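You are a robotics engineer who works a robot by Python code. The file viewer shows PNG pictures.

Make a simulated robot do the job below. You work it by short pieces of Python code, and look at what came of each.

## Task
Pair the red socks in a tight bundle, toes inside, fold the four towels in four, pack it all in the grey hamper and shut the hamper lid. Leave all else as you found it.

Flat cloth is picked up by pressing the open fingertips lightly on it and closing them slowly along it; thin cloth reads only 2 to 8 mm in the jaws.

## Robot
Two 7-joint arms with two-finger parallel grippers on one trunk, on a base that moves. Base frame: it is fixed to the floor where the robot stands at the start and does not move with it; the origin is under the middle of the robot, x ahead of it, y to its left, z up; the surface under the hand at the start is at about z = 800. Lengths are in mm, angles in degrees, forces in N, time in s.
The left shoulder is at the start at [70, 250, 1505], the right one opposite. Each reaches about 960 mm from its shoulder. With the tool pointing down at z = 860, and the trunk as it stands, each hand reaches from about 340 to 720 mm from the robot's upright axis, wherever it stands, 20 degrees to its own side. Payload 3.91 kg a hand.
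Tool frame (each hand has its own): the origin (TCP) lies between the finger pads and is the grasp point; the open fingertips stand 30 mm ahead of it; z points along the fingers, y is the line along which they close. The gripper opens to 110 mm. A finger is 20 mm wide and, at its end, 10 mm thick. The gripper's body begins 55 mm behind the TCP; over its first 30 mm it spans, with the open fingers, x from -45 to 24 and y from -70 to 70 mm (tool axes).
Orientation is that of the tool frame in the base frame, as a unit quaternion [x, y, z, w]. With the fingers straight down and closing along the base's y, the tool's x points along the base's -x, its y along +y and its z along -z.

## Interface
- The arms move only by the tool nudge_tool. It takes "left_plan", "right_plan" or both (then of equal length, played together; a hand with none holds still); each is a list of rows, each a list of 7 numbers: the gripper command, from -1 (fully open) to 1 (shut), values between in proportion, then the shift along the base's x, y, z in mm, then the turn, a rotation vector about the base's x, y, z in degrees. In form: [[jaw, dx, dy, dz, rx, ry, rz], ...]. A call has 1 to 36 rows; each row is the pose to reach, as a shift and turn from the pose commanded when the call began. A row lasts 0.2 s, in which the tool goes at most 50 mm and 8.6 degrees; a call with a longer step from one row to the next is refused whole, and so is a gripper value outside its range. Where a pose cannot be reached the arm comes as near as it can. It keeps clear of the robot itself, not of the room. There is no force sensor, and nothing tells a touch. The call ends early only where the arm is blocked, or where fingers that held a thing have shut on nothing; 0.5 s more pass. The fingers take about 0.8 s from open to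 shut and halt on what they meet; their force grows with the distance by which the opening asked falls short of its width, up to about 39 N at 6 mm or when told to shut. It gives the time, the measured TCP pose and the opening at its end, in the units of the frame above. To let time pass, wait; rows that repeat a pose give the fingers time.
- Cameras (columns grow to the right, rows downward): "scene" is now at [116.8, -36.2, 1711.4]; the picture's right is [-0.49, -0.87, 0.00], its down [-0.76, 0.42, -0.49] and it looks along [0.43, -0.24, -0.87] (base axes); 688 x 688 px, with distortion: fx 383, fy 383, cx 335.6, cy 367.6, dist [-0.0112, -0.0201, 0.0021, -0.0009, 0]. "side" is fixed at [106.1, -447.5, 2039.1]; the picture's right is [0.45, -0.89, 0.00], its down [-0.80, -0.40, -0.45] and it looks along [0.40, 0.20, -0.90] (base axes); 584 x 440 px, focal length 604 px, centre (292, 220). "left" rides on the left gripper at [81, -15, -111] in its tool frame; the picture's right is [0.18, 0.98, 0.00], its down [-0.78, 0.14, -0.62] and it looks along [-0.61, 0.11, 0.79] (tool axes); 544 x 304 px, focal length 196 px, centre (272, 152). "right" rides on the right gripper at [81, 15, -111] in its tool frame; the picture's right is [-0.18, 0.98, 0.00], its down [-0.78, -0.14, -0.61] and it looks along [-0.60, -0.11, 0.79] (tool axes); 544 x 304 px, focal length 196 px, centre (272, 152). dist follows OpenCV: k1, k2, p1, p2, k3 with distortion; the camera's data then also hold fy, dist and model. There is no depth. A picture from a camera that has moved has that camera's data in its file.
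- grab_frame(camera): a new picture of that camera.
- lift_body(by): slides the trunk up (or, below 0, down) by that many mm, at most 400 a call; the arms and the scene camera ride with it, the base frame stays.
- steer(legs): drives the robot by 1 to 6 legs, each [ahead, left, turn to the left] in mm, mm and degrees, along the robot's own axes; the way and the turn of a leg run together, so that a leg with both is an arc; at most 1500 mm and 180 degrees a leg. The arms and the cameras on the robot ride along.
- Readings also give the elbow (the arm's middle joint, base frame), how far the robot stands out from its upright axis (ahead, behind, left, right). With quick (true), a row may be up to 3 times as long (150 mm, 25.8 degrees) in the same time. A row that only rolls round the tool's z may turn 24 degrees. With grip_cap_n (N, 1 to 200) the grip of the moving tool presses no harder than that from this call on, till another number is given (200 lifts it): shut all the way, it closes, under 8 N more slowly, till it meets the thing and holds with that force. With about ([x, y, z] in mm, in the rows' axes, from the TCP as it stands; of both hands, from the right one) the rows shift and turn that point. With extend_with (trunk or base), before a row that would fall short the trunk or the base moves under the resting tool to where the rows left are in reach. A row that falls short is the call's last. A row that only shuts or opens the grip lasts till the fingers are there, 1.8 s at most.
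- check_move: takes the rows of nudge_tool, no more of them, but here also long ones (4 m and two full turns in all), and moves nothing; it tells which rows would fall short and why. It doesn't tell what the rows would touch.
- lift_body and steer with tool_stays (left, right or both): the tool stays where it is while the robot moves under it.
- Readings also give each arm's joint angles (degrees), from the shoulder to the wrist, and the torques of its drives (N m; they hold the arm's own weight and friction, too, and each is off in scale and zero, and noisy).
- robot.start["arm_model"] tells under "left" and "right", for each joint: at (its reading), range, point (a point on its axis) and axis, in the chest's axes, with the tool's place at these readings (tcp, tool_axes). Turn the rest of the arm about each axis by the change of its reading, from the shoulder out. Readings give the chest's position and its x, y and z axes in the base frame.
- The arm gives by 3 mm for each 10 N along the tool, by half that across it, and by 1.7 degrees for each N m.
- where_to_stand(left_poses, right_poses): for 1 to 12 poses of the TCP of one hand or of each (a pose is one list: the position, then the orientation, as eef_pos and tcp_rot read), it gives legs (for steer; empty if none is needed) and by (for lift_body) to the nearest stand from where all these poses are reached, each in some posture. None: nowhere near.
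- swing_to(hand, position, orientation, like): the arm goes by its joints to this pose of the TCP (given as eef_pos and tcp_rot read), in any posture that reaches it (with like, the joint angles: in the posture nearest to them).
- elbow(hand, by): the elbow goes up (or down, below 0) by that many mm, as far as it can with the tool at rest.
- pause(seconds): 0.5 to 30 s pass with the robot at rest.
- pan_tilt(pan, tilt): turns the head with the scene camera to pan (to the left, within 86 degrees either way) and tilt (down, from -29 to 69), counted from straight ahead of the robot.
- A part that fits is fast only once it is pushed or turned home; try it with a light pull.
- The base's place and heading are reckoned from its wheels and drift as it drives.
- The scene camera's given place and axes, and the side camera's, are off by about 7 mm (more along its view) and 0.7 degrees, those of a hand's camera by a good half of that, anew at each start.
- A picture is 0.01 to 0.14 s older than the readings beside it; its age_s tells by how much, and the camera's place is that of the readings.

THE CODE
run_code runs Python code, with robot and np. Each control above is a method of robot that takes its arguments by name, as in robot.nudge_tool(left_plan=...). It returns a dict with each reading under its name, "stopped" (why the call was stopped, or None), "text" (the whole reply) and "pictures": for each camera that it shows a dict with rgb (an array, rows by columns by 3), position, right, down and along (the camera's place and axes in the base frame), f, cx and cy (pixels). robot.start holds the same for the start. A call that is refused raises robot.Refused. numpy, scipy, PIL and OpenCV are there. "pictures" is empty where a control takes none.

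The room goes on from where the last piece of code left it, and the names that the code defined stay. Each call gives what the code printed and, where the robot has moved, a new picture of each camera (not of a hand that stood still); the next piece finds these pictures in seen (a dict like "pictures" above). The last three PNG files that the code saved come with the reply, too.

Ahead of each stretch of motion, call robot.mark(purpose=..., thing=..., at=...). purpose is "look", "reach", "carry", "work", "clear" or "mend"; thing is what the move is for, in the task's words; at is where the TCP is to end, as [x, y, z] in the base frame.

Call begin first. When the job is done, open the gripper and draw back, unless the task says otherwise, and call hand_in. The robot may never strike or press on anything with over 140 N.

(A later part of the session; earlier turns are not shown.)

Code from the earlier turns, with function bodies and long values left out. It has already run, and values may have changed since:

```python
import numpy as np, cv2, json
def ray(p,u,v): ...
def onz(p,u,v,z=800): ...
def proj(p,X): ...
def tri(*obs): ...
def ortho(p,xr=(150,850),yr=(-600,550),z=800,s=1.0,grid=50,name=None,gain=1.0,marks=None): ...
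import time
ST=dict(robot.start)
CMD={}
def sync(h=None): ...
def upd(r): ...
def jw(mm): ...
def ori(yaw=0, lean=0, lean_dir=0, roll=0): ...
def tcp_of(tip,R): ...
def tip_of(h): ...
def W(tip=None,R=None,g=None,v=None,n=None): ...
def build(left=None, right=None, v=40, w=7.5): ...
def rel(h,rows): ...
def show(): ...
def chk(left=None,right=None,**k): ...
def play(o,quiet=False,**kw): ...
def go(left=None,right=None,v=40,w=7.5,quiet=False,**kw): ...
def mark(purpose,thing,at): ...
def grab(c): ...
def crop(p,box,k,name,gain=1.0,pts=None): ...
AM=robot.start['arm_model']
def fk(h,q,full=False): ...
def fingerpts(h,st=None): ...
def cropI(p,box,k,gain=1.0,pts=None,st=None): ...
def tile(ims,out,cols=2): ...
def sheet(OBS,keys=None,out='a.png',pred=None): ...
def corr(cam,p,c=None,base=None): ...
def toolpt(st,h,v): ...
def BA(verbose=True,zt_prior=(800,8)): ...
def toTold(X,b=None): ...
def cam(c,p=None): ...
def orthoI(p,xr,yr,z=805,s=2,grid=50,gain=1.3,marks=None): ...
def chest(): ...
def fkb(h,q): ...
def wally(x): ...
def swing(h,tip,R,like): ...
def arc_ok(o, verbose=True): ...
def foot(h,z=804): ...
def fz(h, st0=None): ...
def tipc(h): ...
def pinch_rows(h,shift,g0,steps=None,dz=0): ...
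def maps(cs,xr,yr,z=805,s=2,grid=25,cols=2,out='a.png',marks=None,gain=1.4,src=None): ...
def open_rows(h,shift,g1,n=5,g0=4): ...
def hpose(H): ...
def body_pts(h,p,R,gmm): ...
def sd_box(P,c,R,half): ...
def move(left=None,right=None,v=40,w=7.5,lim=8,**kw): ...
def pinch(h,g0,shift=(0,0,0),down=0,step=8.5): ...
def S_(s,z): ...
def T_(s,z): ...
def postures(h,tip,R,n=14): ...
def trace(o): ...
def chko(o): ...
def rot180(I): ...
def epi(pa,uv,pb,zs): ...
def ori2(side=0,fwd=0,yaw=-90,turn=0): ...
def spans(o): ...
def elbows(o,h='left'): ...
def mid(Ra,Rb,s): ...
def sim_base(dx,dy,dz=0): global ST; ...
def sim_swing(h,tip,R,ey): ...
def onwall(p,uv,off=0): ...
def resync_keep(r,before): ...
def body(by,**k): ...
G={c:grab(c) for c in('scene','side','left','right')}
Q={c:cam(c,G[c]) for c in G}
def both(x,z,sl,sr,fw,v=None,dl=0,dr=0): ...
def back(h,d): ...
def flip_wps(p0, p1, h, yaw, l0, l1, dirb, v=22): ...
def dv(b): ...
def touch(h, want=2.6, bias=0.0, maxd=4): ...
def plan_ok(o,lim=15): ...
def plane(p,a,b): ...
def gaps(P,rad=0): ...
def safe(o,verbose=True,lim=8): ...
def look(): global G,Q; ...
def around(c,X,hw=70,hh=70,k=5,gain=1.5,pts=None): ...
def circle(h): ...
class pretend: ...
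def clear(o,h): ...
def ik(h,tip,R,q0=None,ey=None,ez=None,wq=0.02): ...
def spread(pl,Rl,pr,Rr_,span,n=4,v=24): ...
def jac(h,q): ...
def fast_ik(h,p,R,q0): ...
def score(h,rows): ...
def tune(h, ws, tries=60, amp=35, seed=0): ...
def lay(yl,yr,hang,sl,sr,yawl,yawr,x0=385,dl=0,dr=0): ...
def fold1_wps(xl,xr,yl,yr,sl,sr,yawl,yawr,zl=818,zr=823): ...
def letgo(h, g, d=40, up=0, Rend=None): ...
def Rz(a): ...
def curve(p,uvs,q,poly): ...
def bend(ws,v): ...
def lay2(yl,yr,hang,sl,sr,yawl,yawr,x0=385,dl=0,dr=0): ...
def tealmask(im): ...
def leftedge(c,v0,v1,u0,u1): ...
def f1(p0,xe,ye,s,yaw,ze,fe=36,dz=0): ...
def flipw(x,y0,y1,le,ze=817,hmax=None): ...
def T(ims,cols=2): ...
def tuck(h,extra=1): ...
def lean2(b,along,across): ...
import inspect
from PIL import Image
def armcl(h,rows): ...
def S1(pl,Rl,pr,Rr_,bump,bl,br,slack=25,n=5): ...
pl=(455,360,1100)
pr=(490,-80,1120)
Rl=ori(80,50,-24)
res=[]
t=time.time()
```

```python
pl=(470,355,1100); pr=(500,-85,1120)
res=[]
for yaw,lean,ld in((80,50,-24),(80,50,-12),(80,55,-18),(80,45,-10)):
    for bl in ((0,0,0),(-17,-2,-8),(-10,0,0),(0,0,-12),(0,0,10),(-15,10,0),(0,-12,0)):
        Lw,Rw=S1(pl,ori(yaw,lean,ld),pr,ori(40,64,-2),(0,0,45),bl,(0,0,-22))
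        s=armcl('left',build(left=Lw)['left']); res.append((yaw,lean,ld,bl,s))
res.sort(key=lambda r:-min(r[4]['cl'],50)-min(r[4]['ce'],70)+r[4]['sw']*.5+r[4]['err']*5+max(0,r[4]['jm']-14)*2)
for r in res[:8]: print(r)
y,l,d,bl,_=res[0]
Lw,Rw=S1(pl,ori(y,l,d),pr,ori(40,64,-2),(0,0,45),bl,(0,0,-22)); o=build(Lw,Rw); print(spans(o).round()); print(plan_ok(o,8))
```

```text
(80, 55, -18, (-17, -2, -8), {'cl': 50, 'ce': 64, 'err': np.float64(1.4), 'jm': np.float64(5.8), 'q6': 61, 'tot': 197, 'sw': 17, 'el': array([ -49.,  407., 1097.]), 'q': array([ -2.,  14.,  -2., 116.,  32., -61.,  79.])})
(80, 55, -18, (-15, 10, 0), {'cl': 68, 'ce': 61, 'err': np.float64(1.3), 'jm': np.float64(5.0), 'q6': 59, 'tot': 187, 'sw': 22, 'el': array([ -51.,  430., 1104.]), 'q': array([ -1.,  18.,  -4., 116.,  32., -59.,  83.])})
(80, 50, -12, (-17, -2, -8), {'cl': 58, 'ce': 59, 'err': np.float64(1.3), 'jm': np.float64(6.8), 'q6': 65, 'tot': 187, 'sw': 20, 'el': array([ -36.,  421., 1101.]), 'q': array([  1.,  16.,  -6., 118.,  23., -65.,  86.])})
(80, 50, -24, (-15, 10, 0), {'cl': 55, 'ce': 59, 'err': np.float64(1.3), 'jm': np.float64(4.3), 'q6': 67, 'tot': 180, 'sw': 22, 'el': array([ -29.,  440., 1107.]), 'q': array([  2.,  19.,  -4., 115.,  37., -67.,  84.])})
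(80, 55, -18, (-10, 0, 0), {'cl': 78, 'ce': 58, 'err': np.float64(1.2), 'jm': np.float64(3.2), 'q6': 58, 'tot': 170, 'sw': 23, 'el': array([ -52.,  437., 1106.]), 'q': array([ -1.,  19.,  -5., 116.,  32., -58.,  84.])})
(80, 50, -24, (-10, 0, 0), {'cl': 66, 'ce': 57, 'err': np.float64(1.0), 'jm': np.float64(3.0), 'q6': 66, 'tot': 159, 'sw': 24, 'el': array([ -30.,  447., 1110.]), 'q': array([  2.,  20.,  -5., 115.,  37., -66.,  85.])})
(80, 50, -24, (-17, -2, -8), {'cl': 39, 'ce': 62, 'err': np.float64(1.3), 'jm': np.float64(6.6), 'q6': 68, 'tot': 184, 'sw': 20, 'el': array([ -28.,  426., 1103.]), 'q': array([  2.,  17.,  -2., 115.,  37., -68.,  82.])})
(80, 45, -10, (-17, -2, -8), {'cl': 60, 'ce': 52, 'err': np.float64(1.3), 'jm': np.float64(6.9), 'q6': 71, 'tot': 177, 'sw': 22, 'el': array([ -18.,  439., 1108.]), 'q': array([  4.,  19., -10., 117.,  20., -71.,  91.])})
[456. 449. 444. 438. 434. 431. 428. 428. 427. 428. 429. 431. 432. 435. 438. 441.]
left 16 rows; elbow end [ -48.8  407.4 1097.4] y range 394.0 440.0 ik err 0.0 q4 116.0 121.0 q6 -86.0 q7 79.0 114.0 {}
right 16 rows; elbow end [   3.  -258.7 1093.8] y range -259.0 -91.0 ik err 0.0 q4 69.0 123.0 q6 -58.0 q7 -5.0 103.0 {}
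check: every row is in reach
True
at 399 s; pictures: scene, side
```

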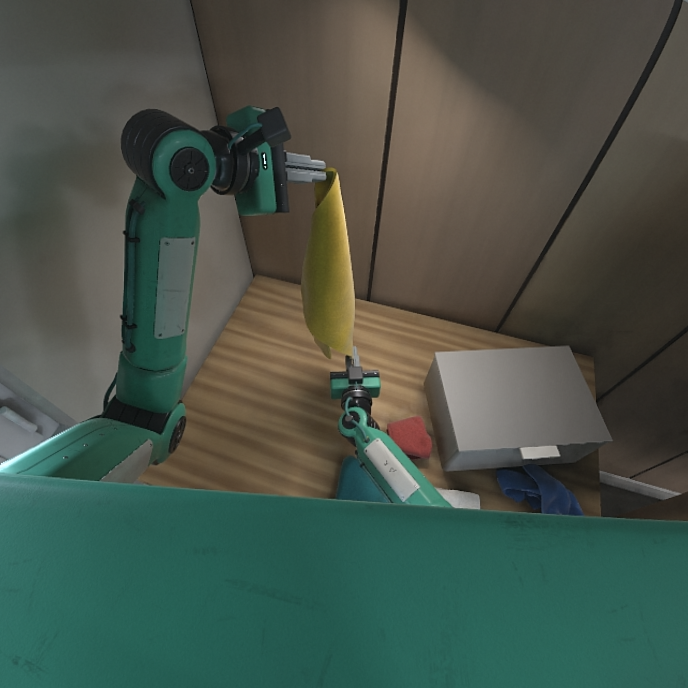

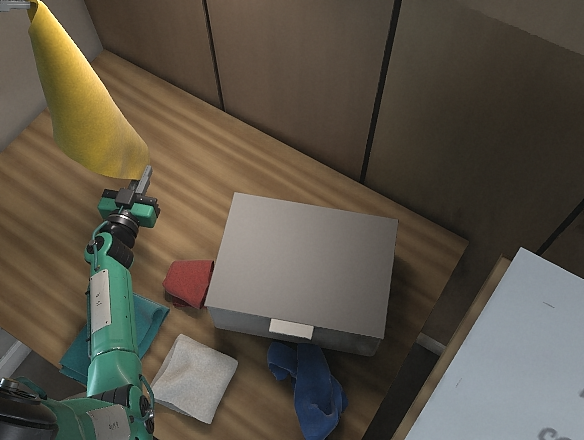

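```python
mark('work','yellow towel',tcp_of(np.array(pr,float),ori(40,64,-2)))
play(o); look(); T([Image.fromarray(G[c]['rgb']) for c in ('scene','side','left','right')],2)
```

```text
rows 16 t 403.6 wall 7
left tip [ 470.4  355.5 1100.2] err [0.4 0.5 0.2] w 2.5 elb [-50.9, 410.0, 1098.9] q [-1.8, 14.9, -1.8, 116.4, 32.3, -60.3, 80.0]
right tip [ 500.5  -84.6 1121. ] err [0.4 0.4 0.9] w 2.8 elb [5.2, -265.2, 1094.1] q [-7.2, 11.7, -19.7, 123.7, -27.6, -58.9, -4.1]
at 404 s; pictures: scene, right, left, side, p26.png
```

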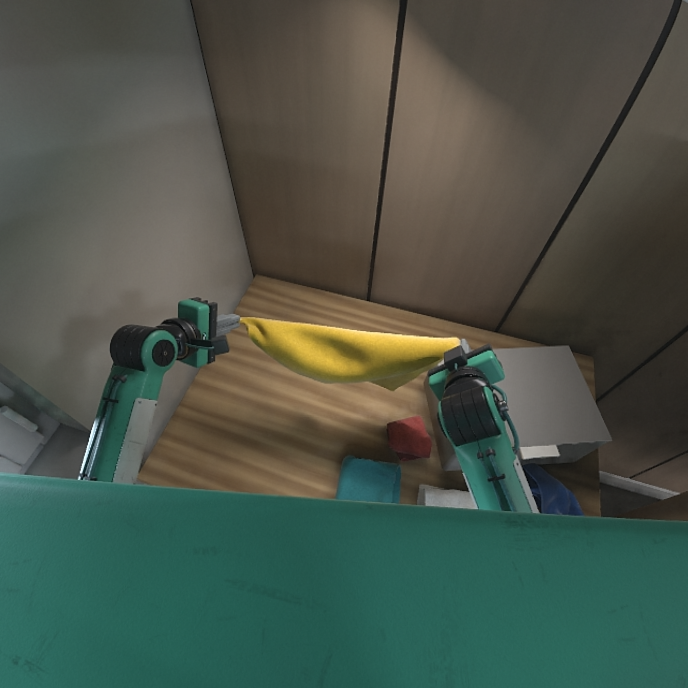

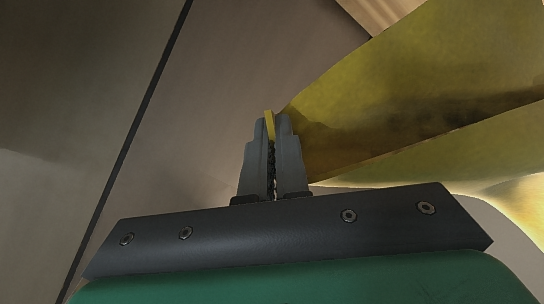

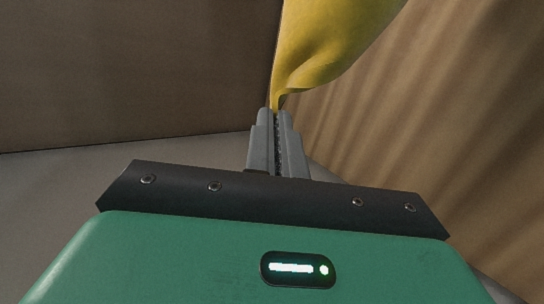

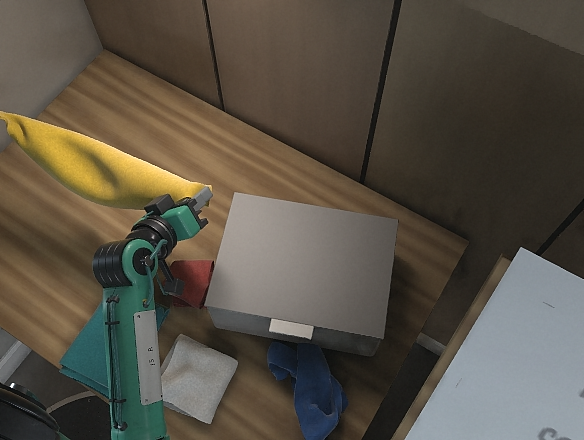

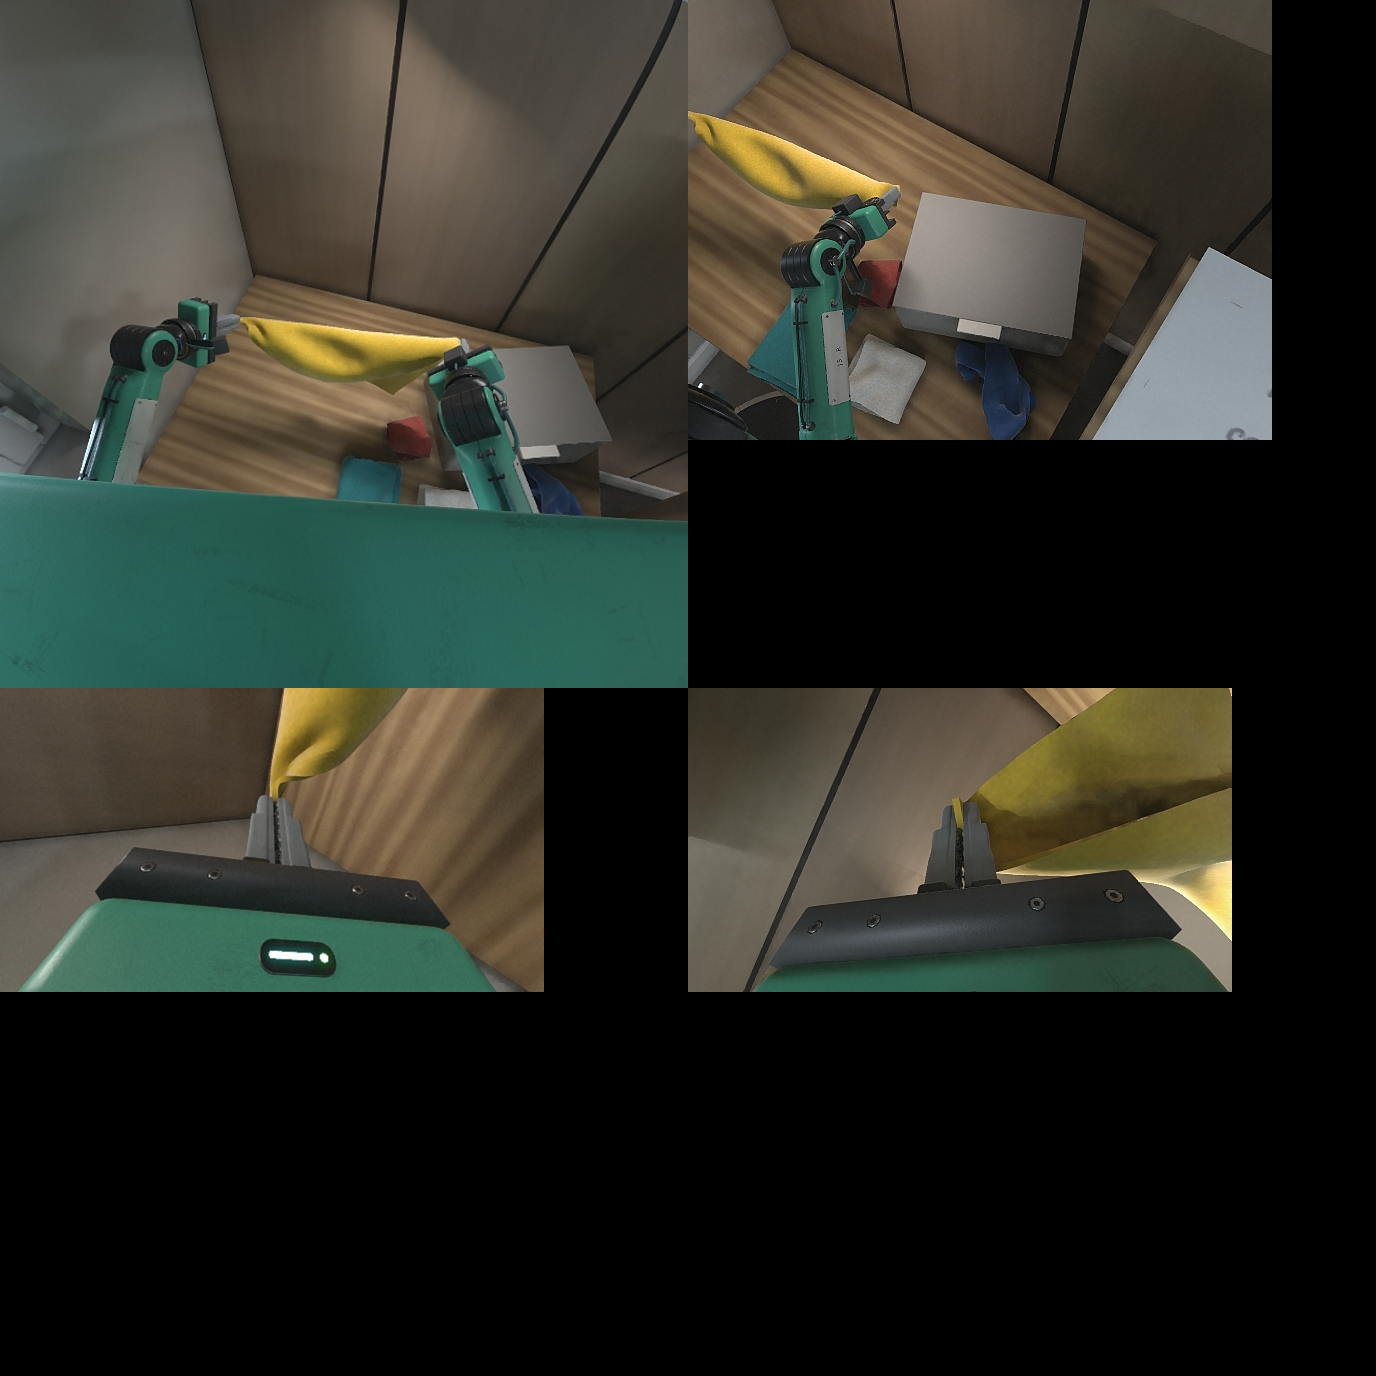

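```python
T([cropI(G['scene'],(220,290,480,410),5,1.2),cropI(G['side'],(0,95,240,225),5,1.1)],1)
T([cropI(G['left'],(230,0,420,130),5,1.4),cropI(G['right'],(250,0,544,260),3,1.6)],2)
print(onz(Q['scene'],390,391,900))
```

```text
[492.7  21.6 900. ]
at 404 s; pictures: p27.png, p28.png
```

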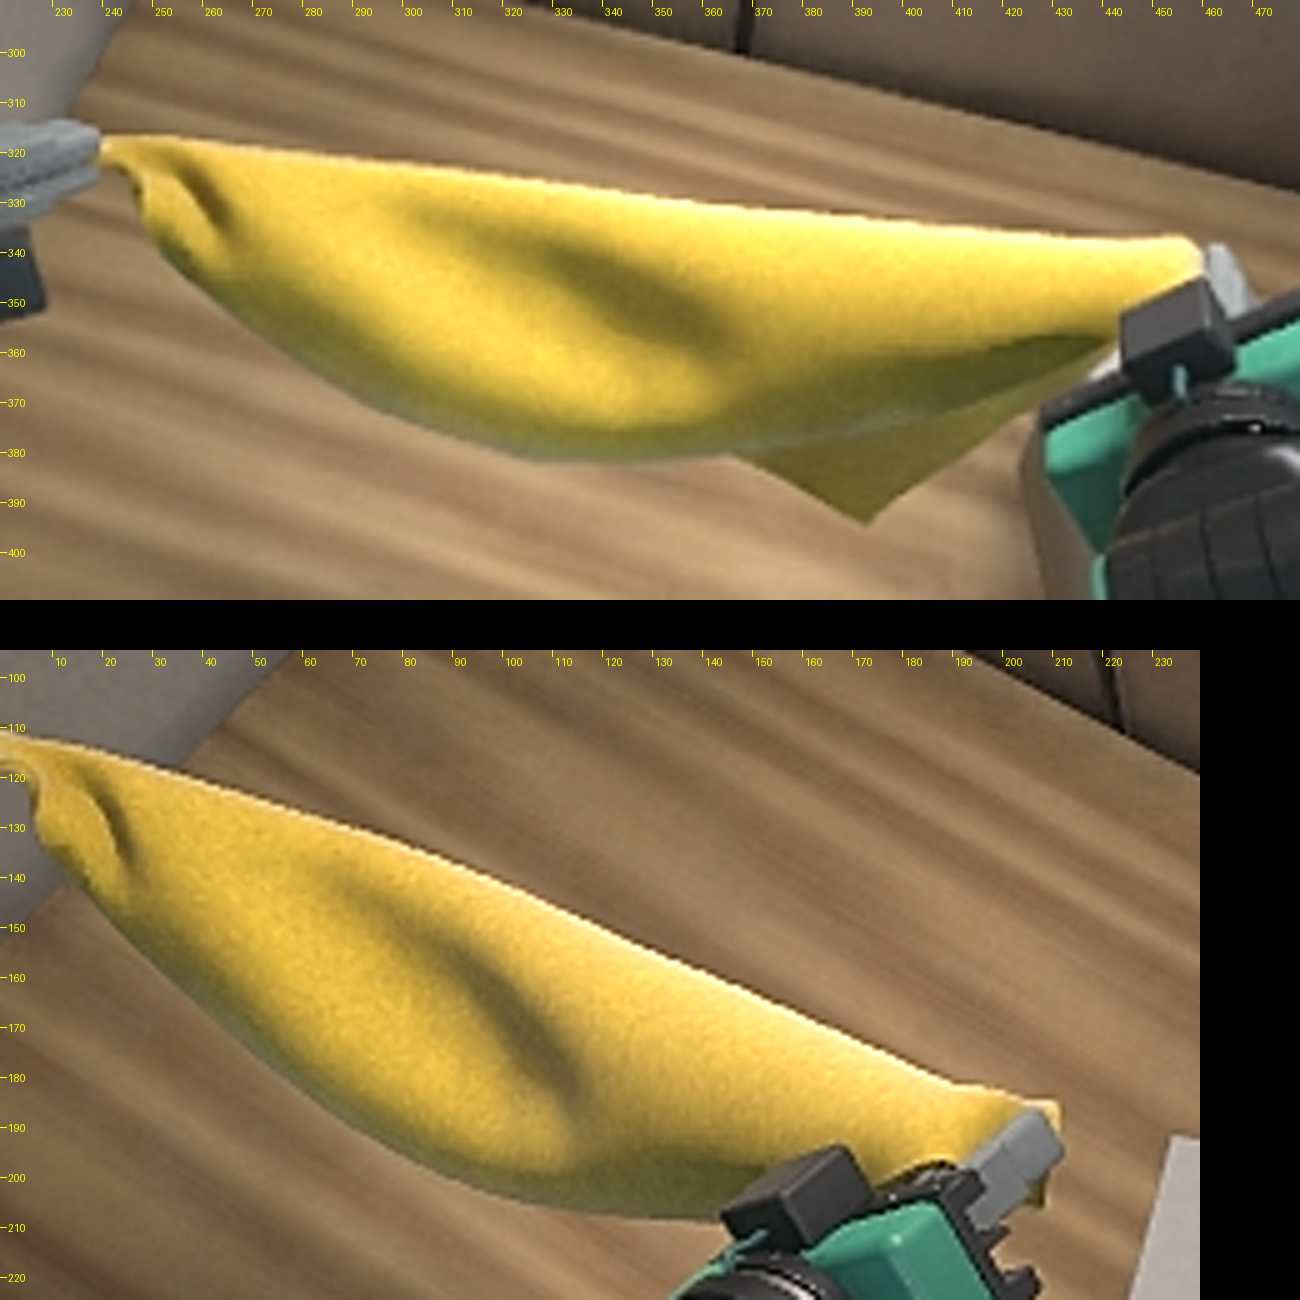

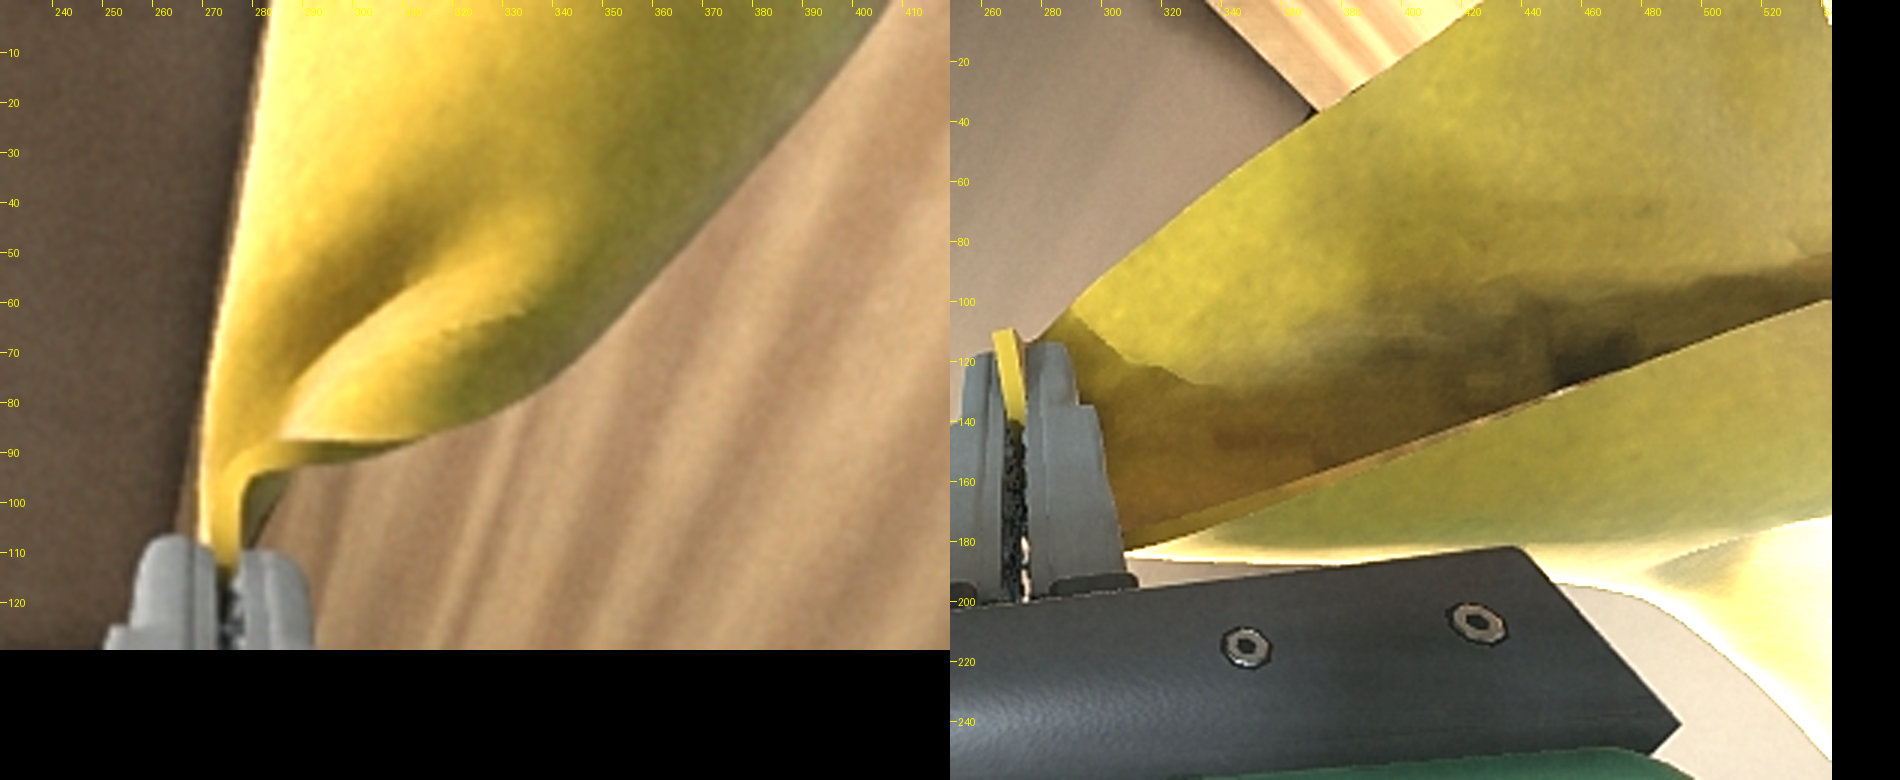

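```python
o1,d1=ray(Q['right'],320,177); _,d2=ray(Q['right'],543,101); n=np.cross(d1,d2); n/=np.linalg.norm(n)
print('cam',o1,'d2',d2)
for uv in((435,361),(410,369),(390,374),(370,378),(345,381)):
    o_,d=ray(Q['scene'],*uv); t=((o1-o_)@n)/(d@n); print(uv,(o_+t*d).round())
for X in((480,245,900),(450,245,910),(520,245,930),(500,245,980)): print(X,proj(Q['scene'],X).round(),proj(Q['side'],X).round(),proj(Q['left'],X).round(),proj(Q['right'],X).round())
print(Q['scene']['position'],Q['left']['position'])
im=orthoI(G['scene'] if False else Q['scene'],(250,750),(-100,500),800,1.6,gain=1.6); im.save('o1.png')
```

```text
cam [ 355.6 -120.2 1119.2] d2 [ 0.4  0.8 -0.4]
(435, 361) [ 453.  -39. 1114.]
(410, 369) [ 451.   -0. 1075.]
(390, 374) [ 452.   35. 1042.]
(370, 378) [ 455.   73. 1007.]
(345, 381) [463. 127. 961.]
(480, 245, 900) [298. 378.] [ 82. 188.] [405.  22.] [669.  86.]
(450, 245, 910) [294. 387.] [ 73. 197.] [431.  17.] [735.  94.]
(520, 245, 930) [301. 358.] [ 89. 167.] [363.  18.] [580. 111.]
(500, 245, 980) [298. 353.] [ 76. 161.] [358.   4.] [580. 151.]
[  42.4   66.9 1706.8] [ 354.3  319.8 1203.4]
at 404 s; pictures: o1.png
```

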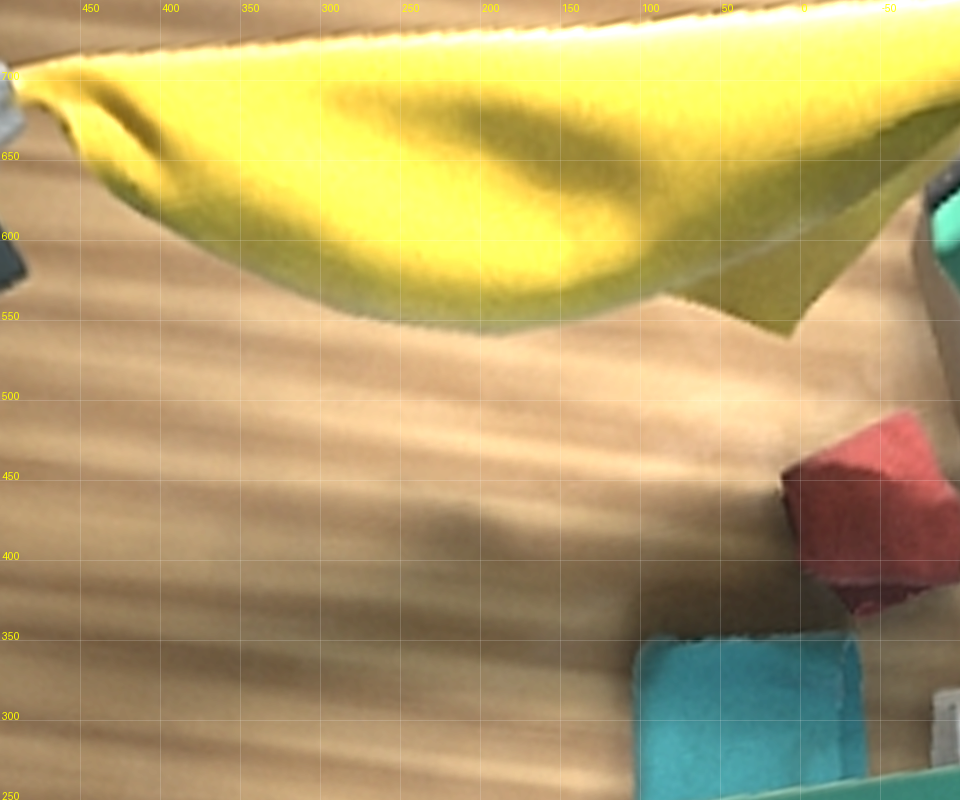

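```python
LA=[(400,357,1016,ori(82,55,-14),22),(445,358,998,ori(82,55,-14),20),(500,358,975,ori(83,54,-13),26),(555,358,935,ori(84,52,-12),28),(598,358,888,ori(85,49,-10),26),(620,358,850,ori(85,47,-10),18)]
RC=[(440,-78,1078,ori(36,60,0),22),(485,-74,1062,ori(33,58,2),20),(545,-64,1044,ori(30,56,4),26),(608,-42,1008,ori(26,52,8),28),(662,-2,945,ori(20,47,12),28),(690,55,855,ori(15,44,16),24)]
Lw=[W(p[:3],p[3],v=p[4]) for p in LA]; Rw=[W(p[:3],p[3],v=p[4]) for p in RC]
o=build(Lw,Rw); print(spans(o).round()); print(plan_ok(o,8))
```

```text
[442. 442. 442. 442. 441. 441. 440. 438. 435. 430. 425. 418. 409. 399. 386. 374. 361. 348. 336. 323. 311.]
left 21 rows; elbow end [ 112.7  360.1 1122.2] y range 360.0 406.0 ik err 0.0 q4 53.0 118.0 q6 -57.0 q7 67.0 79.0 {}
right 21 rows; elbow end [ 221.1 -113.3 1146.2] y range -266.0 -113.0 ik err 0.0 q4 43.0 126.0 q6 -58.0 q7 -3.0 12.0 {'hand-hamper': (8, 20), 'arm-hamper': (40, 19)}
check: every row is in reach
True
at 405 s; pictures: scene, side
```

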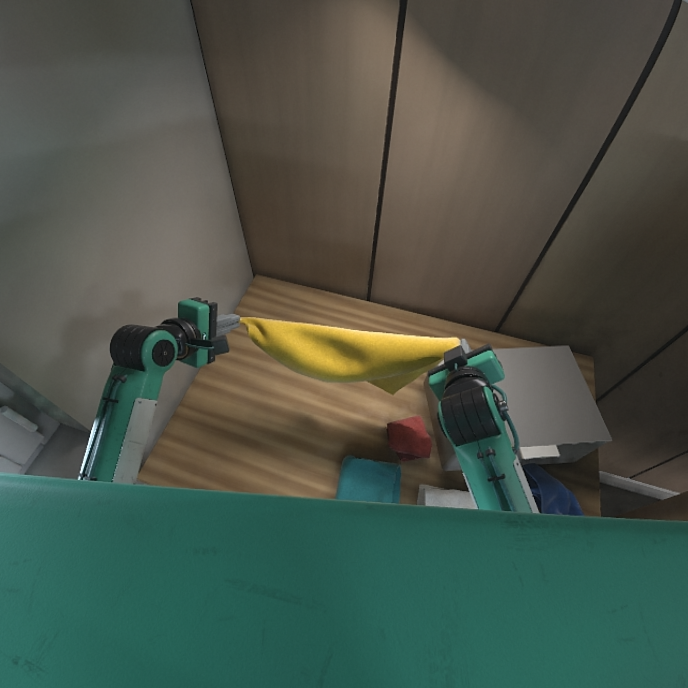

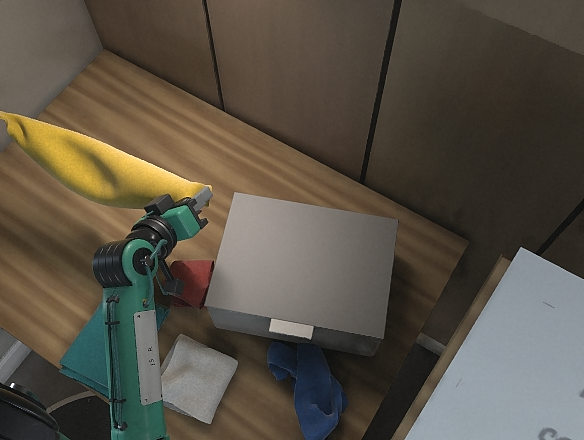

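```python
RC=[(440,-78,1078,ori(34,60,0),22),(485,-74,1062,ori(29,58,2),20),(545,-62,1044,ori(23,56,3),26),(608,-36,1010,ori(16,52,5),28),(660,12,952,ori(9,46,7),28),(688,72,870,ori(3,40,9),24)]
Rw=[W(p[:3],p[3],v=p[4]) for p in RC]
o=build(Lw,Rw); print(spans(o).round())
if plan_ok(o,25):
    mark('work','yellow towel',o['left'][-1][0]); play(o)
```

```text
[442. 442. 442. 442. 441. 441. 440. 438. 434. 429. 423. 415. 405. 393. 379. 364. 349. 335. 322. 308. 295.]
left 21 rows; elbow end [ 112.7  360.1 1122.2] y range 360.0 406.0 ik err 0.0 q4 53.0 118.0 q6 -57.0 q7 67.0 79.0 {}
right 21 rows; elbow end [ 221.9  -80.9 1155.2] y range -265.0 -81.0 ik err 0.0 q4 44.0 126.0 q6 -58.0 q7 -2.0 27.0 {'hand-hamper': (26, 18)}
check: every row is in reach
rows 21 t 409.7 wall 10
left tip [620.1 358.7 851.1] err [0.1 0.7 1.1] w 2.5 elb [107.0, 357.1, 1119.0] q [20.3, 4.3, -7.6, 55.2, 27.2, -30.5, 67.4]
right tip [688.8  72.9 870.2] err [0.7 0.7 0.1] w 2.8 elb [215.9, -82.1, 1150.1] q [28.3, -10.8, -7.6, 46.2, -18.9, -36.8, 25.6]
at 410 s; pictures: scene, right, left, side
```

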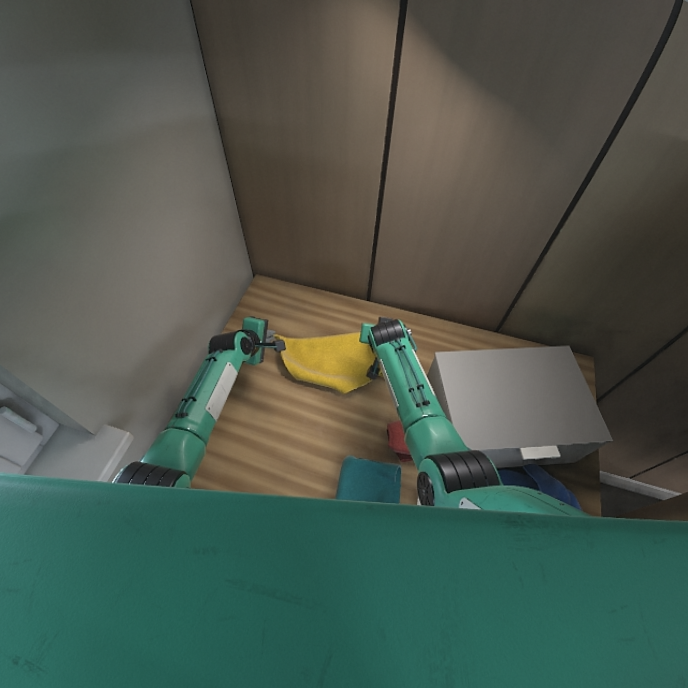

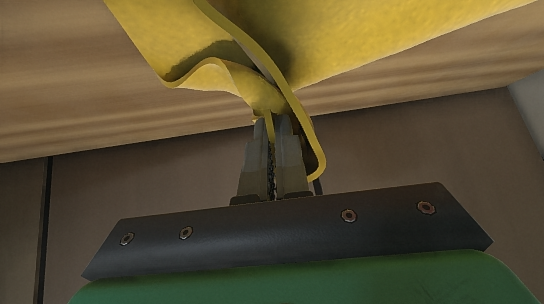

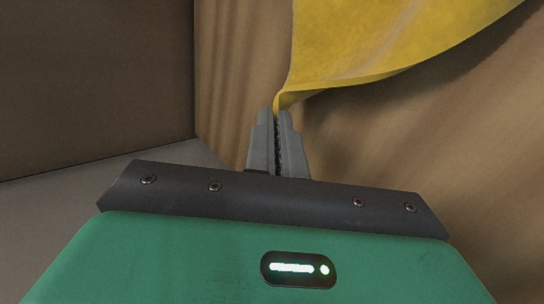

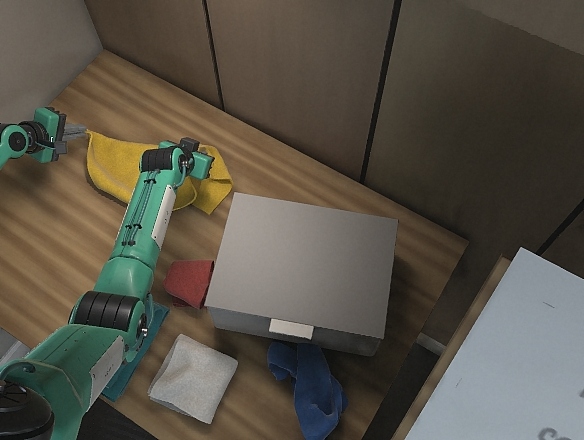

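```python
look(); T([cropI(G['scene'],(260,310,400,410),8,1.3),cropI(G['side'],(70,110,250,230),6,1.3)],1)
```

```text
at 411 s; pictures: p29.png
```

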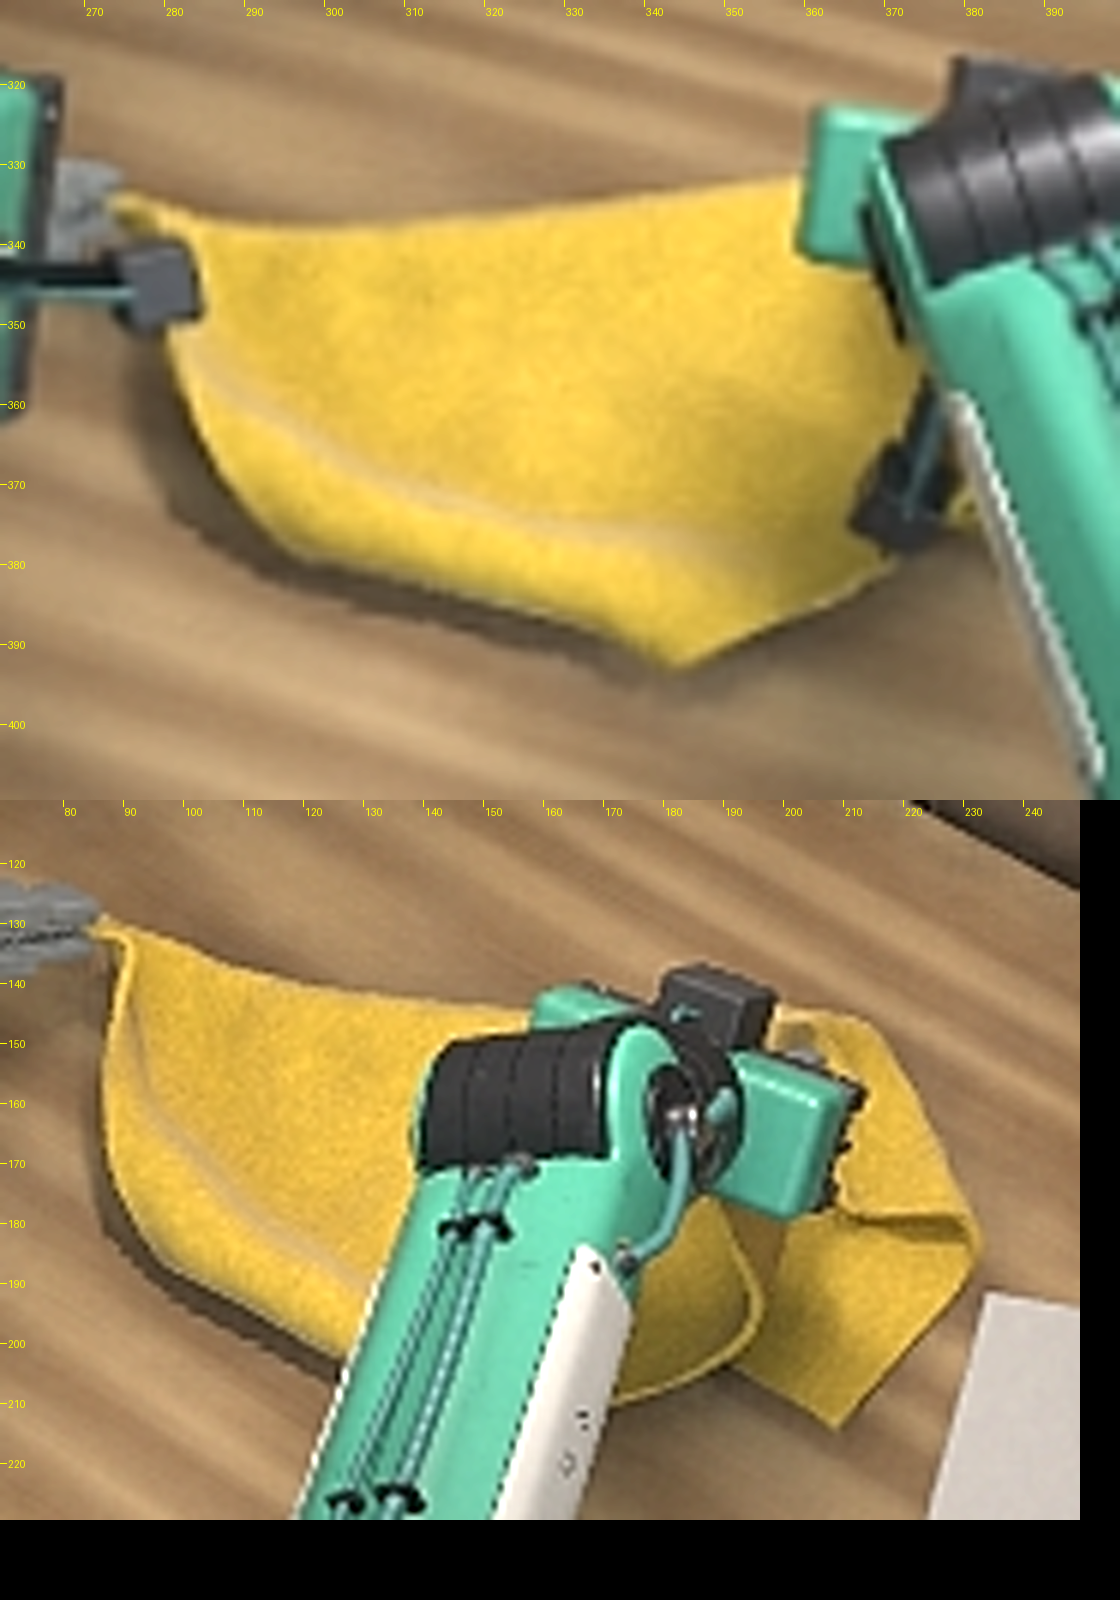

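```python
for uv in((208.5,214),(232.5,184),(191,203.5),(214,146)): print(uv,onz(Q['side'],*uv,803).round(1))
for uv in((296,378),(344,392),(372,379)): print(uv,onz(Q['scene'],*uv,812).round(1))
for uv in((165,83),(103,0),(130,37)): print(uv,onz(Q['right'],*uv,803).round(1))
print([(x,round(float(wally(np.array([x]))[0]))) for x in(200,300,400,500,600,700)])
cropI(G['side'],(175,165,245,230),14,1.3).save('d1.png')
```

```text
(208.5, 214) [584.5   7.5 803. ]
(232.5, 184) [677.6  -3.1 803. ]
(191, 203.5) [590.   57.1 803. ]
(214, 146) [750.   88.4 803. ]
(296, 378) [528.5 270.3 812. ]
(344, 392) [513.9 135.8 812. ]
(372, 379) [568.4  69.7 812. ]
(165, 83) [703.4 -18.1 803. ]
(103, 0) [627.   -5.6 803. ]
(130, 37) [651.4 -10.  803. ]
[(200, 573), (300, 563), (400, 553), (500, 543), (600, 533), (700, 523)]
at 411 s; pictures: d1.png
```

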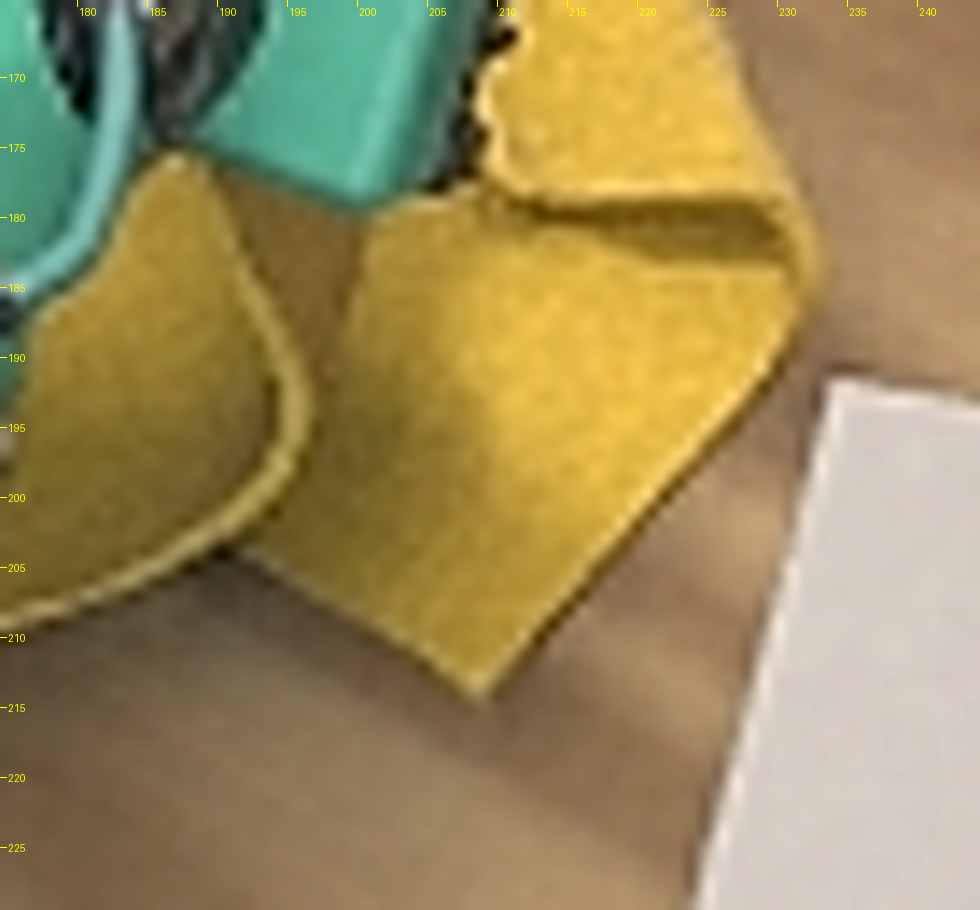

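```python
Dc=np.array([584.5,7.0,803])
for b,al,ac in((38,6,0),(38,4,8),(30,4,6),(26,4,6),(26,4,0),(22,4,4),(30,0,8)):
    R=lean2(b,al,ac); tp=Dc+16*dv(36); p=tcp_of(tp,R); q,e,el=ik('right',tp,R,np.array([20,0,0,60,0,-60,90.]))
    pts=fkb('right',q)[2]; arm=np.r_[np.linspace(pts[3],pts[5],9),[p-140*R.apply([0,0,1])]]
    print(b,al,ac,'hand',round(gaps(body_pts('right',p,R,40))['hamper']),'arm',round(gaps(arm,55)['hamper']),q.round(),round(e,1))
```

```text
38 6 0 hand 2 arm 23 [ 34.  -6.  -8.  35.   1. -64.  69.] 0.0
38 4 8 hand 16 arm 45 [ 34.  -8. -12.  35.  -7. -64.  77.] 0.0
30 4 6 hand 23 arm 42 [ 35.  -8. -10.  33.  -7. -64.  83.] 0.0
26 4 6 hand 29 arm 44 [ 35.  -8.  -9.  33.  -8. -64.  87.] 0.0
26 4 0 hand 19 arm 28 [ 36.  -8.  -6.  32.  -2. -64.  82.] 0.0
22 4 4 hand 31 arm 39 [ 36.  -8.  -7.  32.  -7. -64.  90.] 0.0
30 0 8 hand 28 arm 52 [ 39.  -9. -10.  25.  -9. -64.  86.] 0.0
at 411 s; pictures: none, as the robot has not moved
```

```python
RD_=lean2(29,4,5); R0=CMD['right'][1]; t0=tipc('right'); tp=Dc+16*dv(36)
ws=[W(t0+[0,0,2],g=34,n=2),W(t0-45*R0.apply([0,0,1])+[0,0,12],mid(R0,RD_,.22),g=40,v=22),W([620,40,895],mid(R0,RD_,.7),v=22),W([tp[0],tp[1]+2,832],RD_,v=20)]
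o=build(right=ws)
if plan_ok(o,15):
    mark('reach','yellow towel',o['right'][-1][0]); play(o); look()
    T([cropI(G['right'],(150,0,400,200),4,1.5),around('scene',Dc,70,50,6,1.3),around('side',Dc,70,60,6,1.3)],2)
```

```text
right 13 rows; elbow end [ 236.4  -69.9 1165.8] y range -80.0 -66.0 ik err 0.0 q4 42.0 60.0 q6 -73.0 q7 26.0 78.0 {'hand-hamper': (25, 12)}
check: every row is in reach
rows 13 t 414.3 wall 4
left tip [620.7 359.3 850.1] err [0.7 1.2 0.1] w 2.5 elb [108.0, 358.3, 1120.0] q [20.4, 4.4, -7.6, 54.8, 27.7, -30.1, 67.1]
right tip [598.3  19.7 832.2] err [0.9 1.4 0.2] w 38.8 elb [234.9, -81.1, 1162.1] q [31.6, -10.7, -2.3, 43.5, -12.7, -71.0, 79.6]
at 414 s; pictures: scene, right, side, p30.png
```

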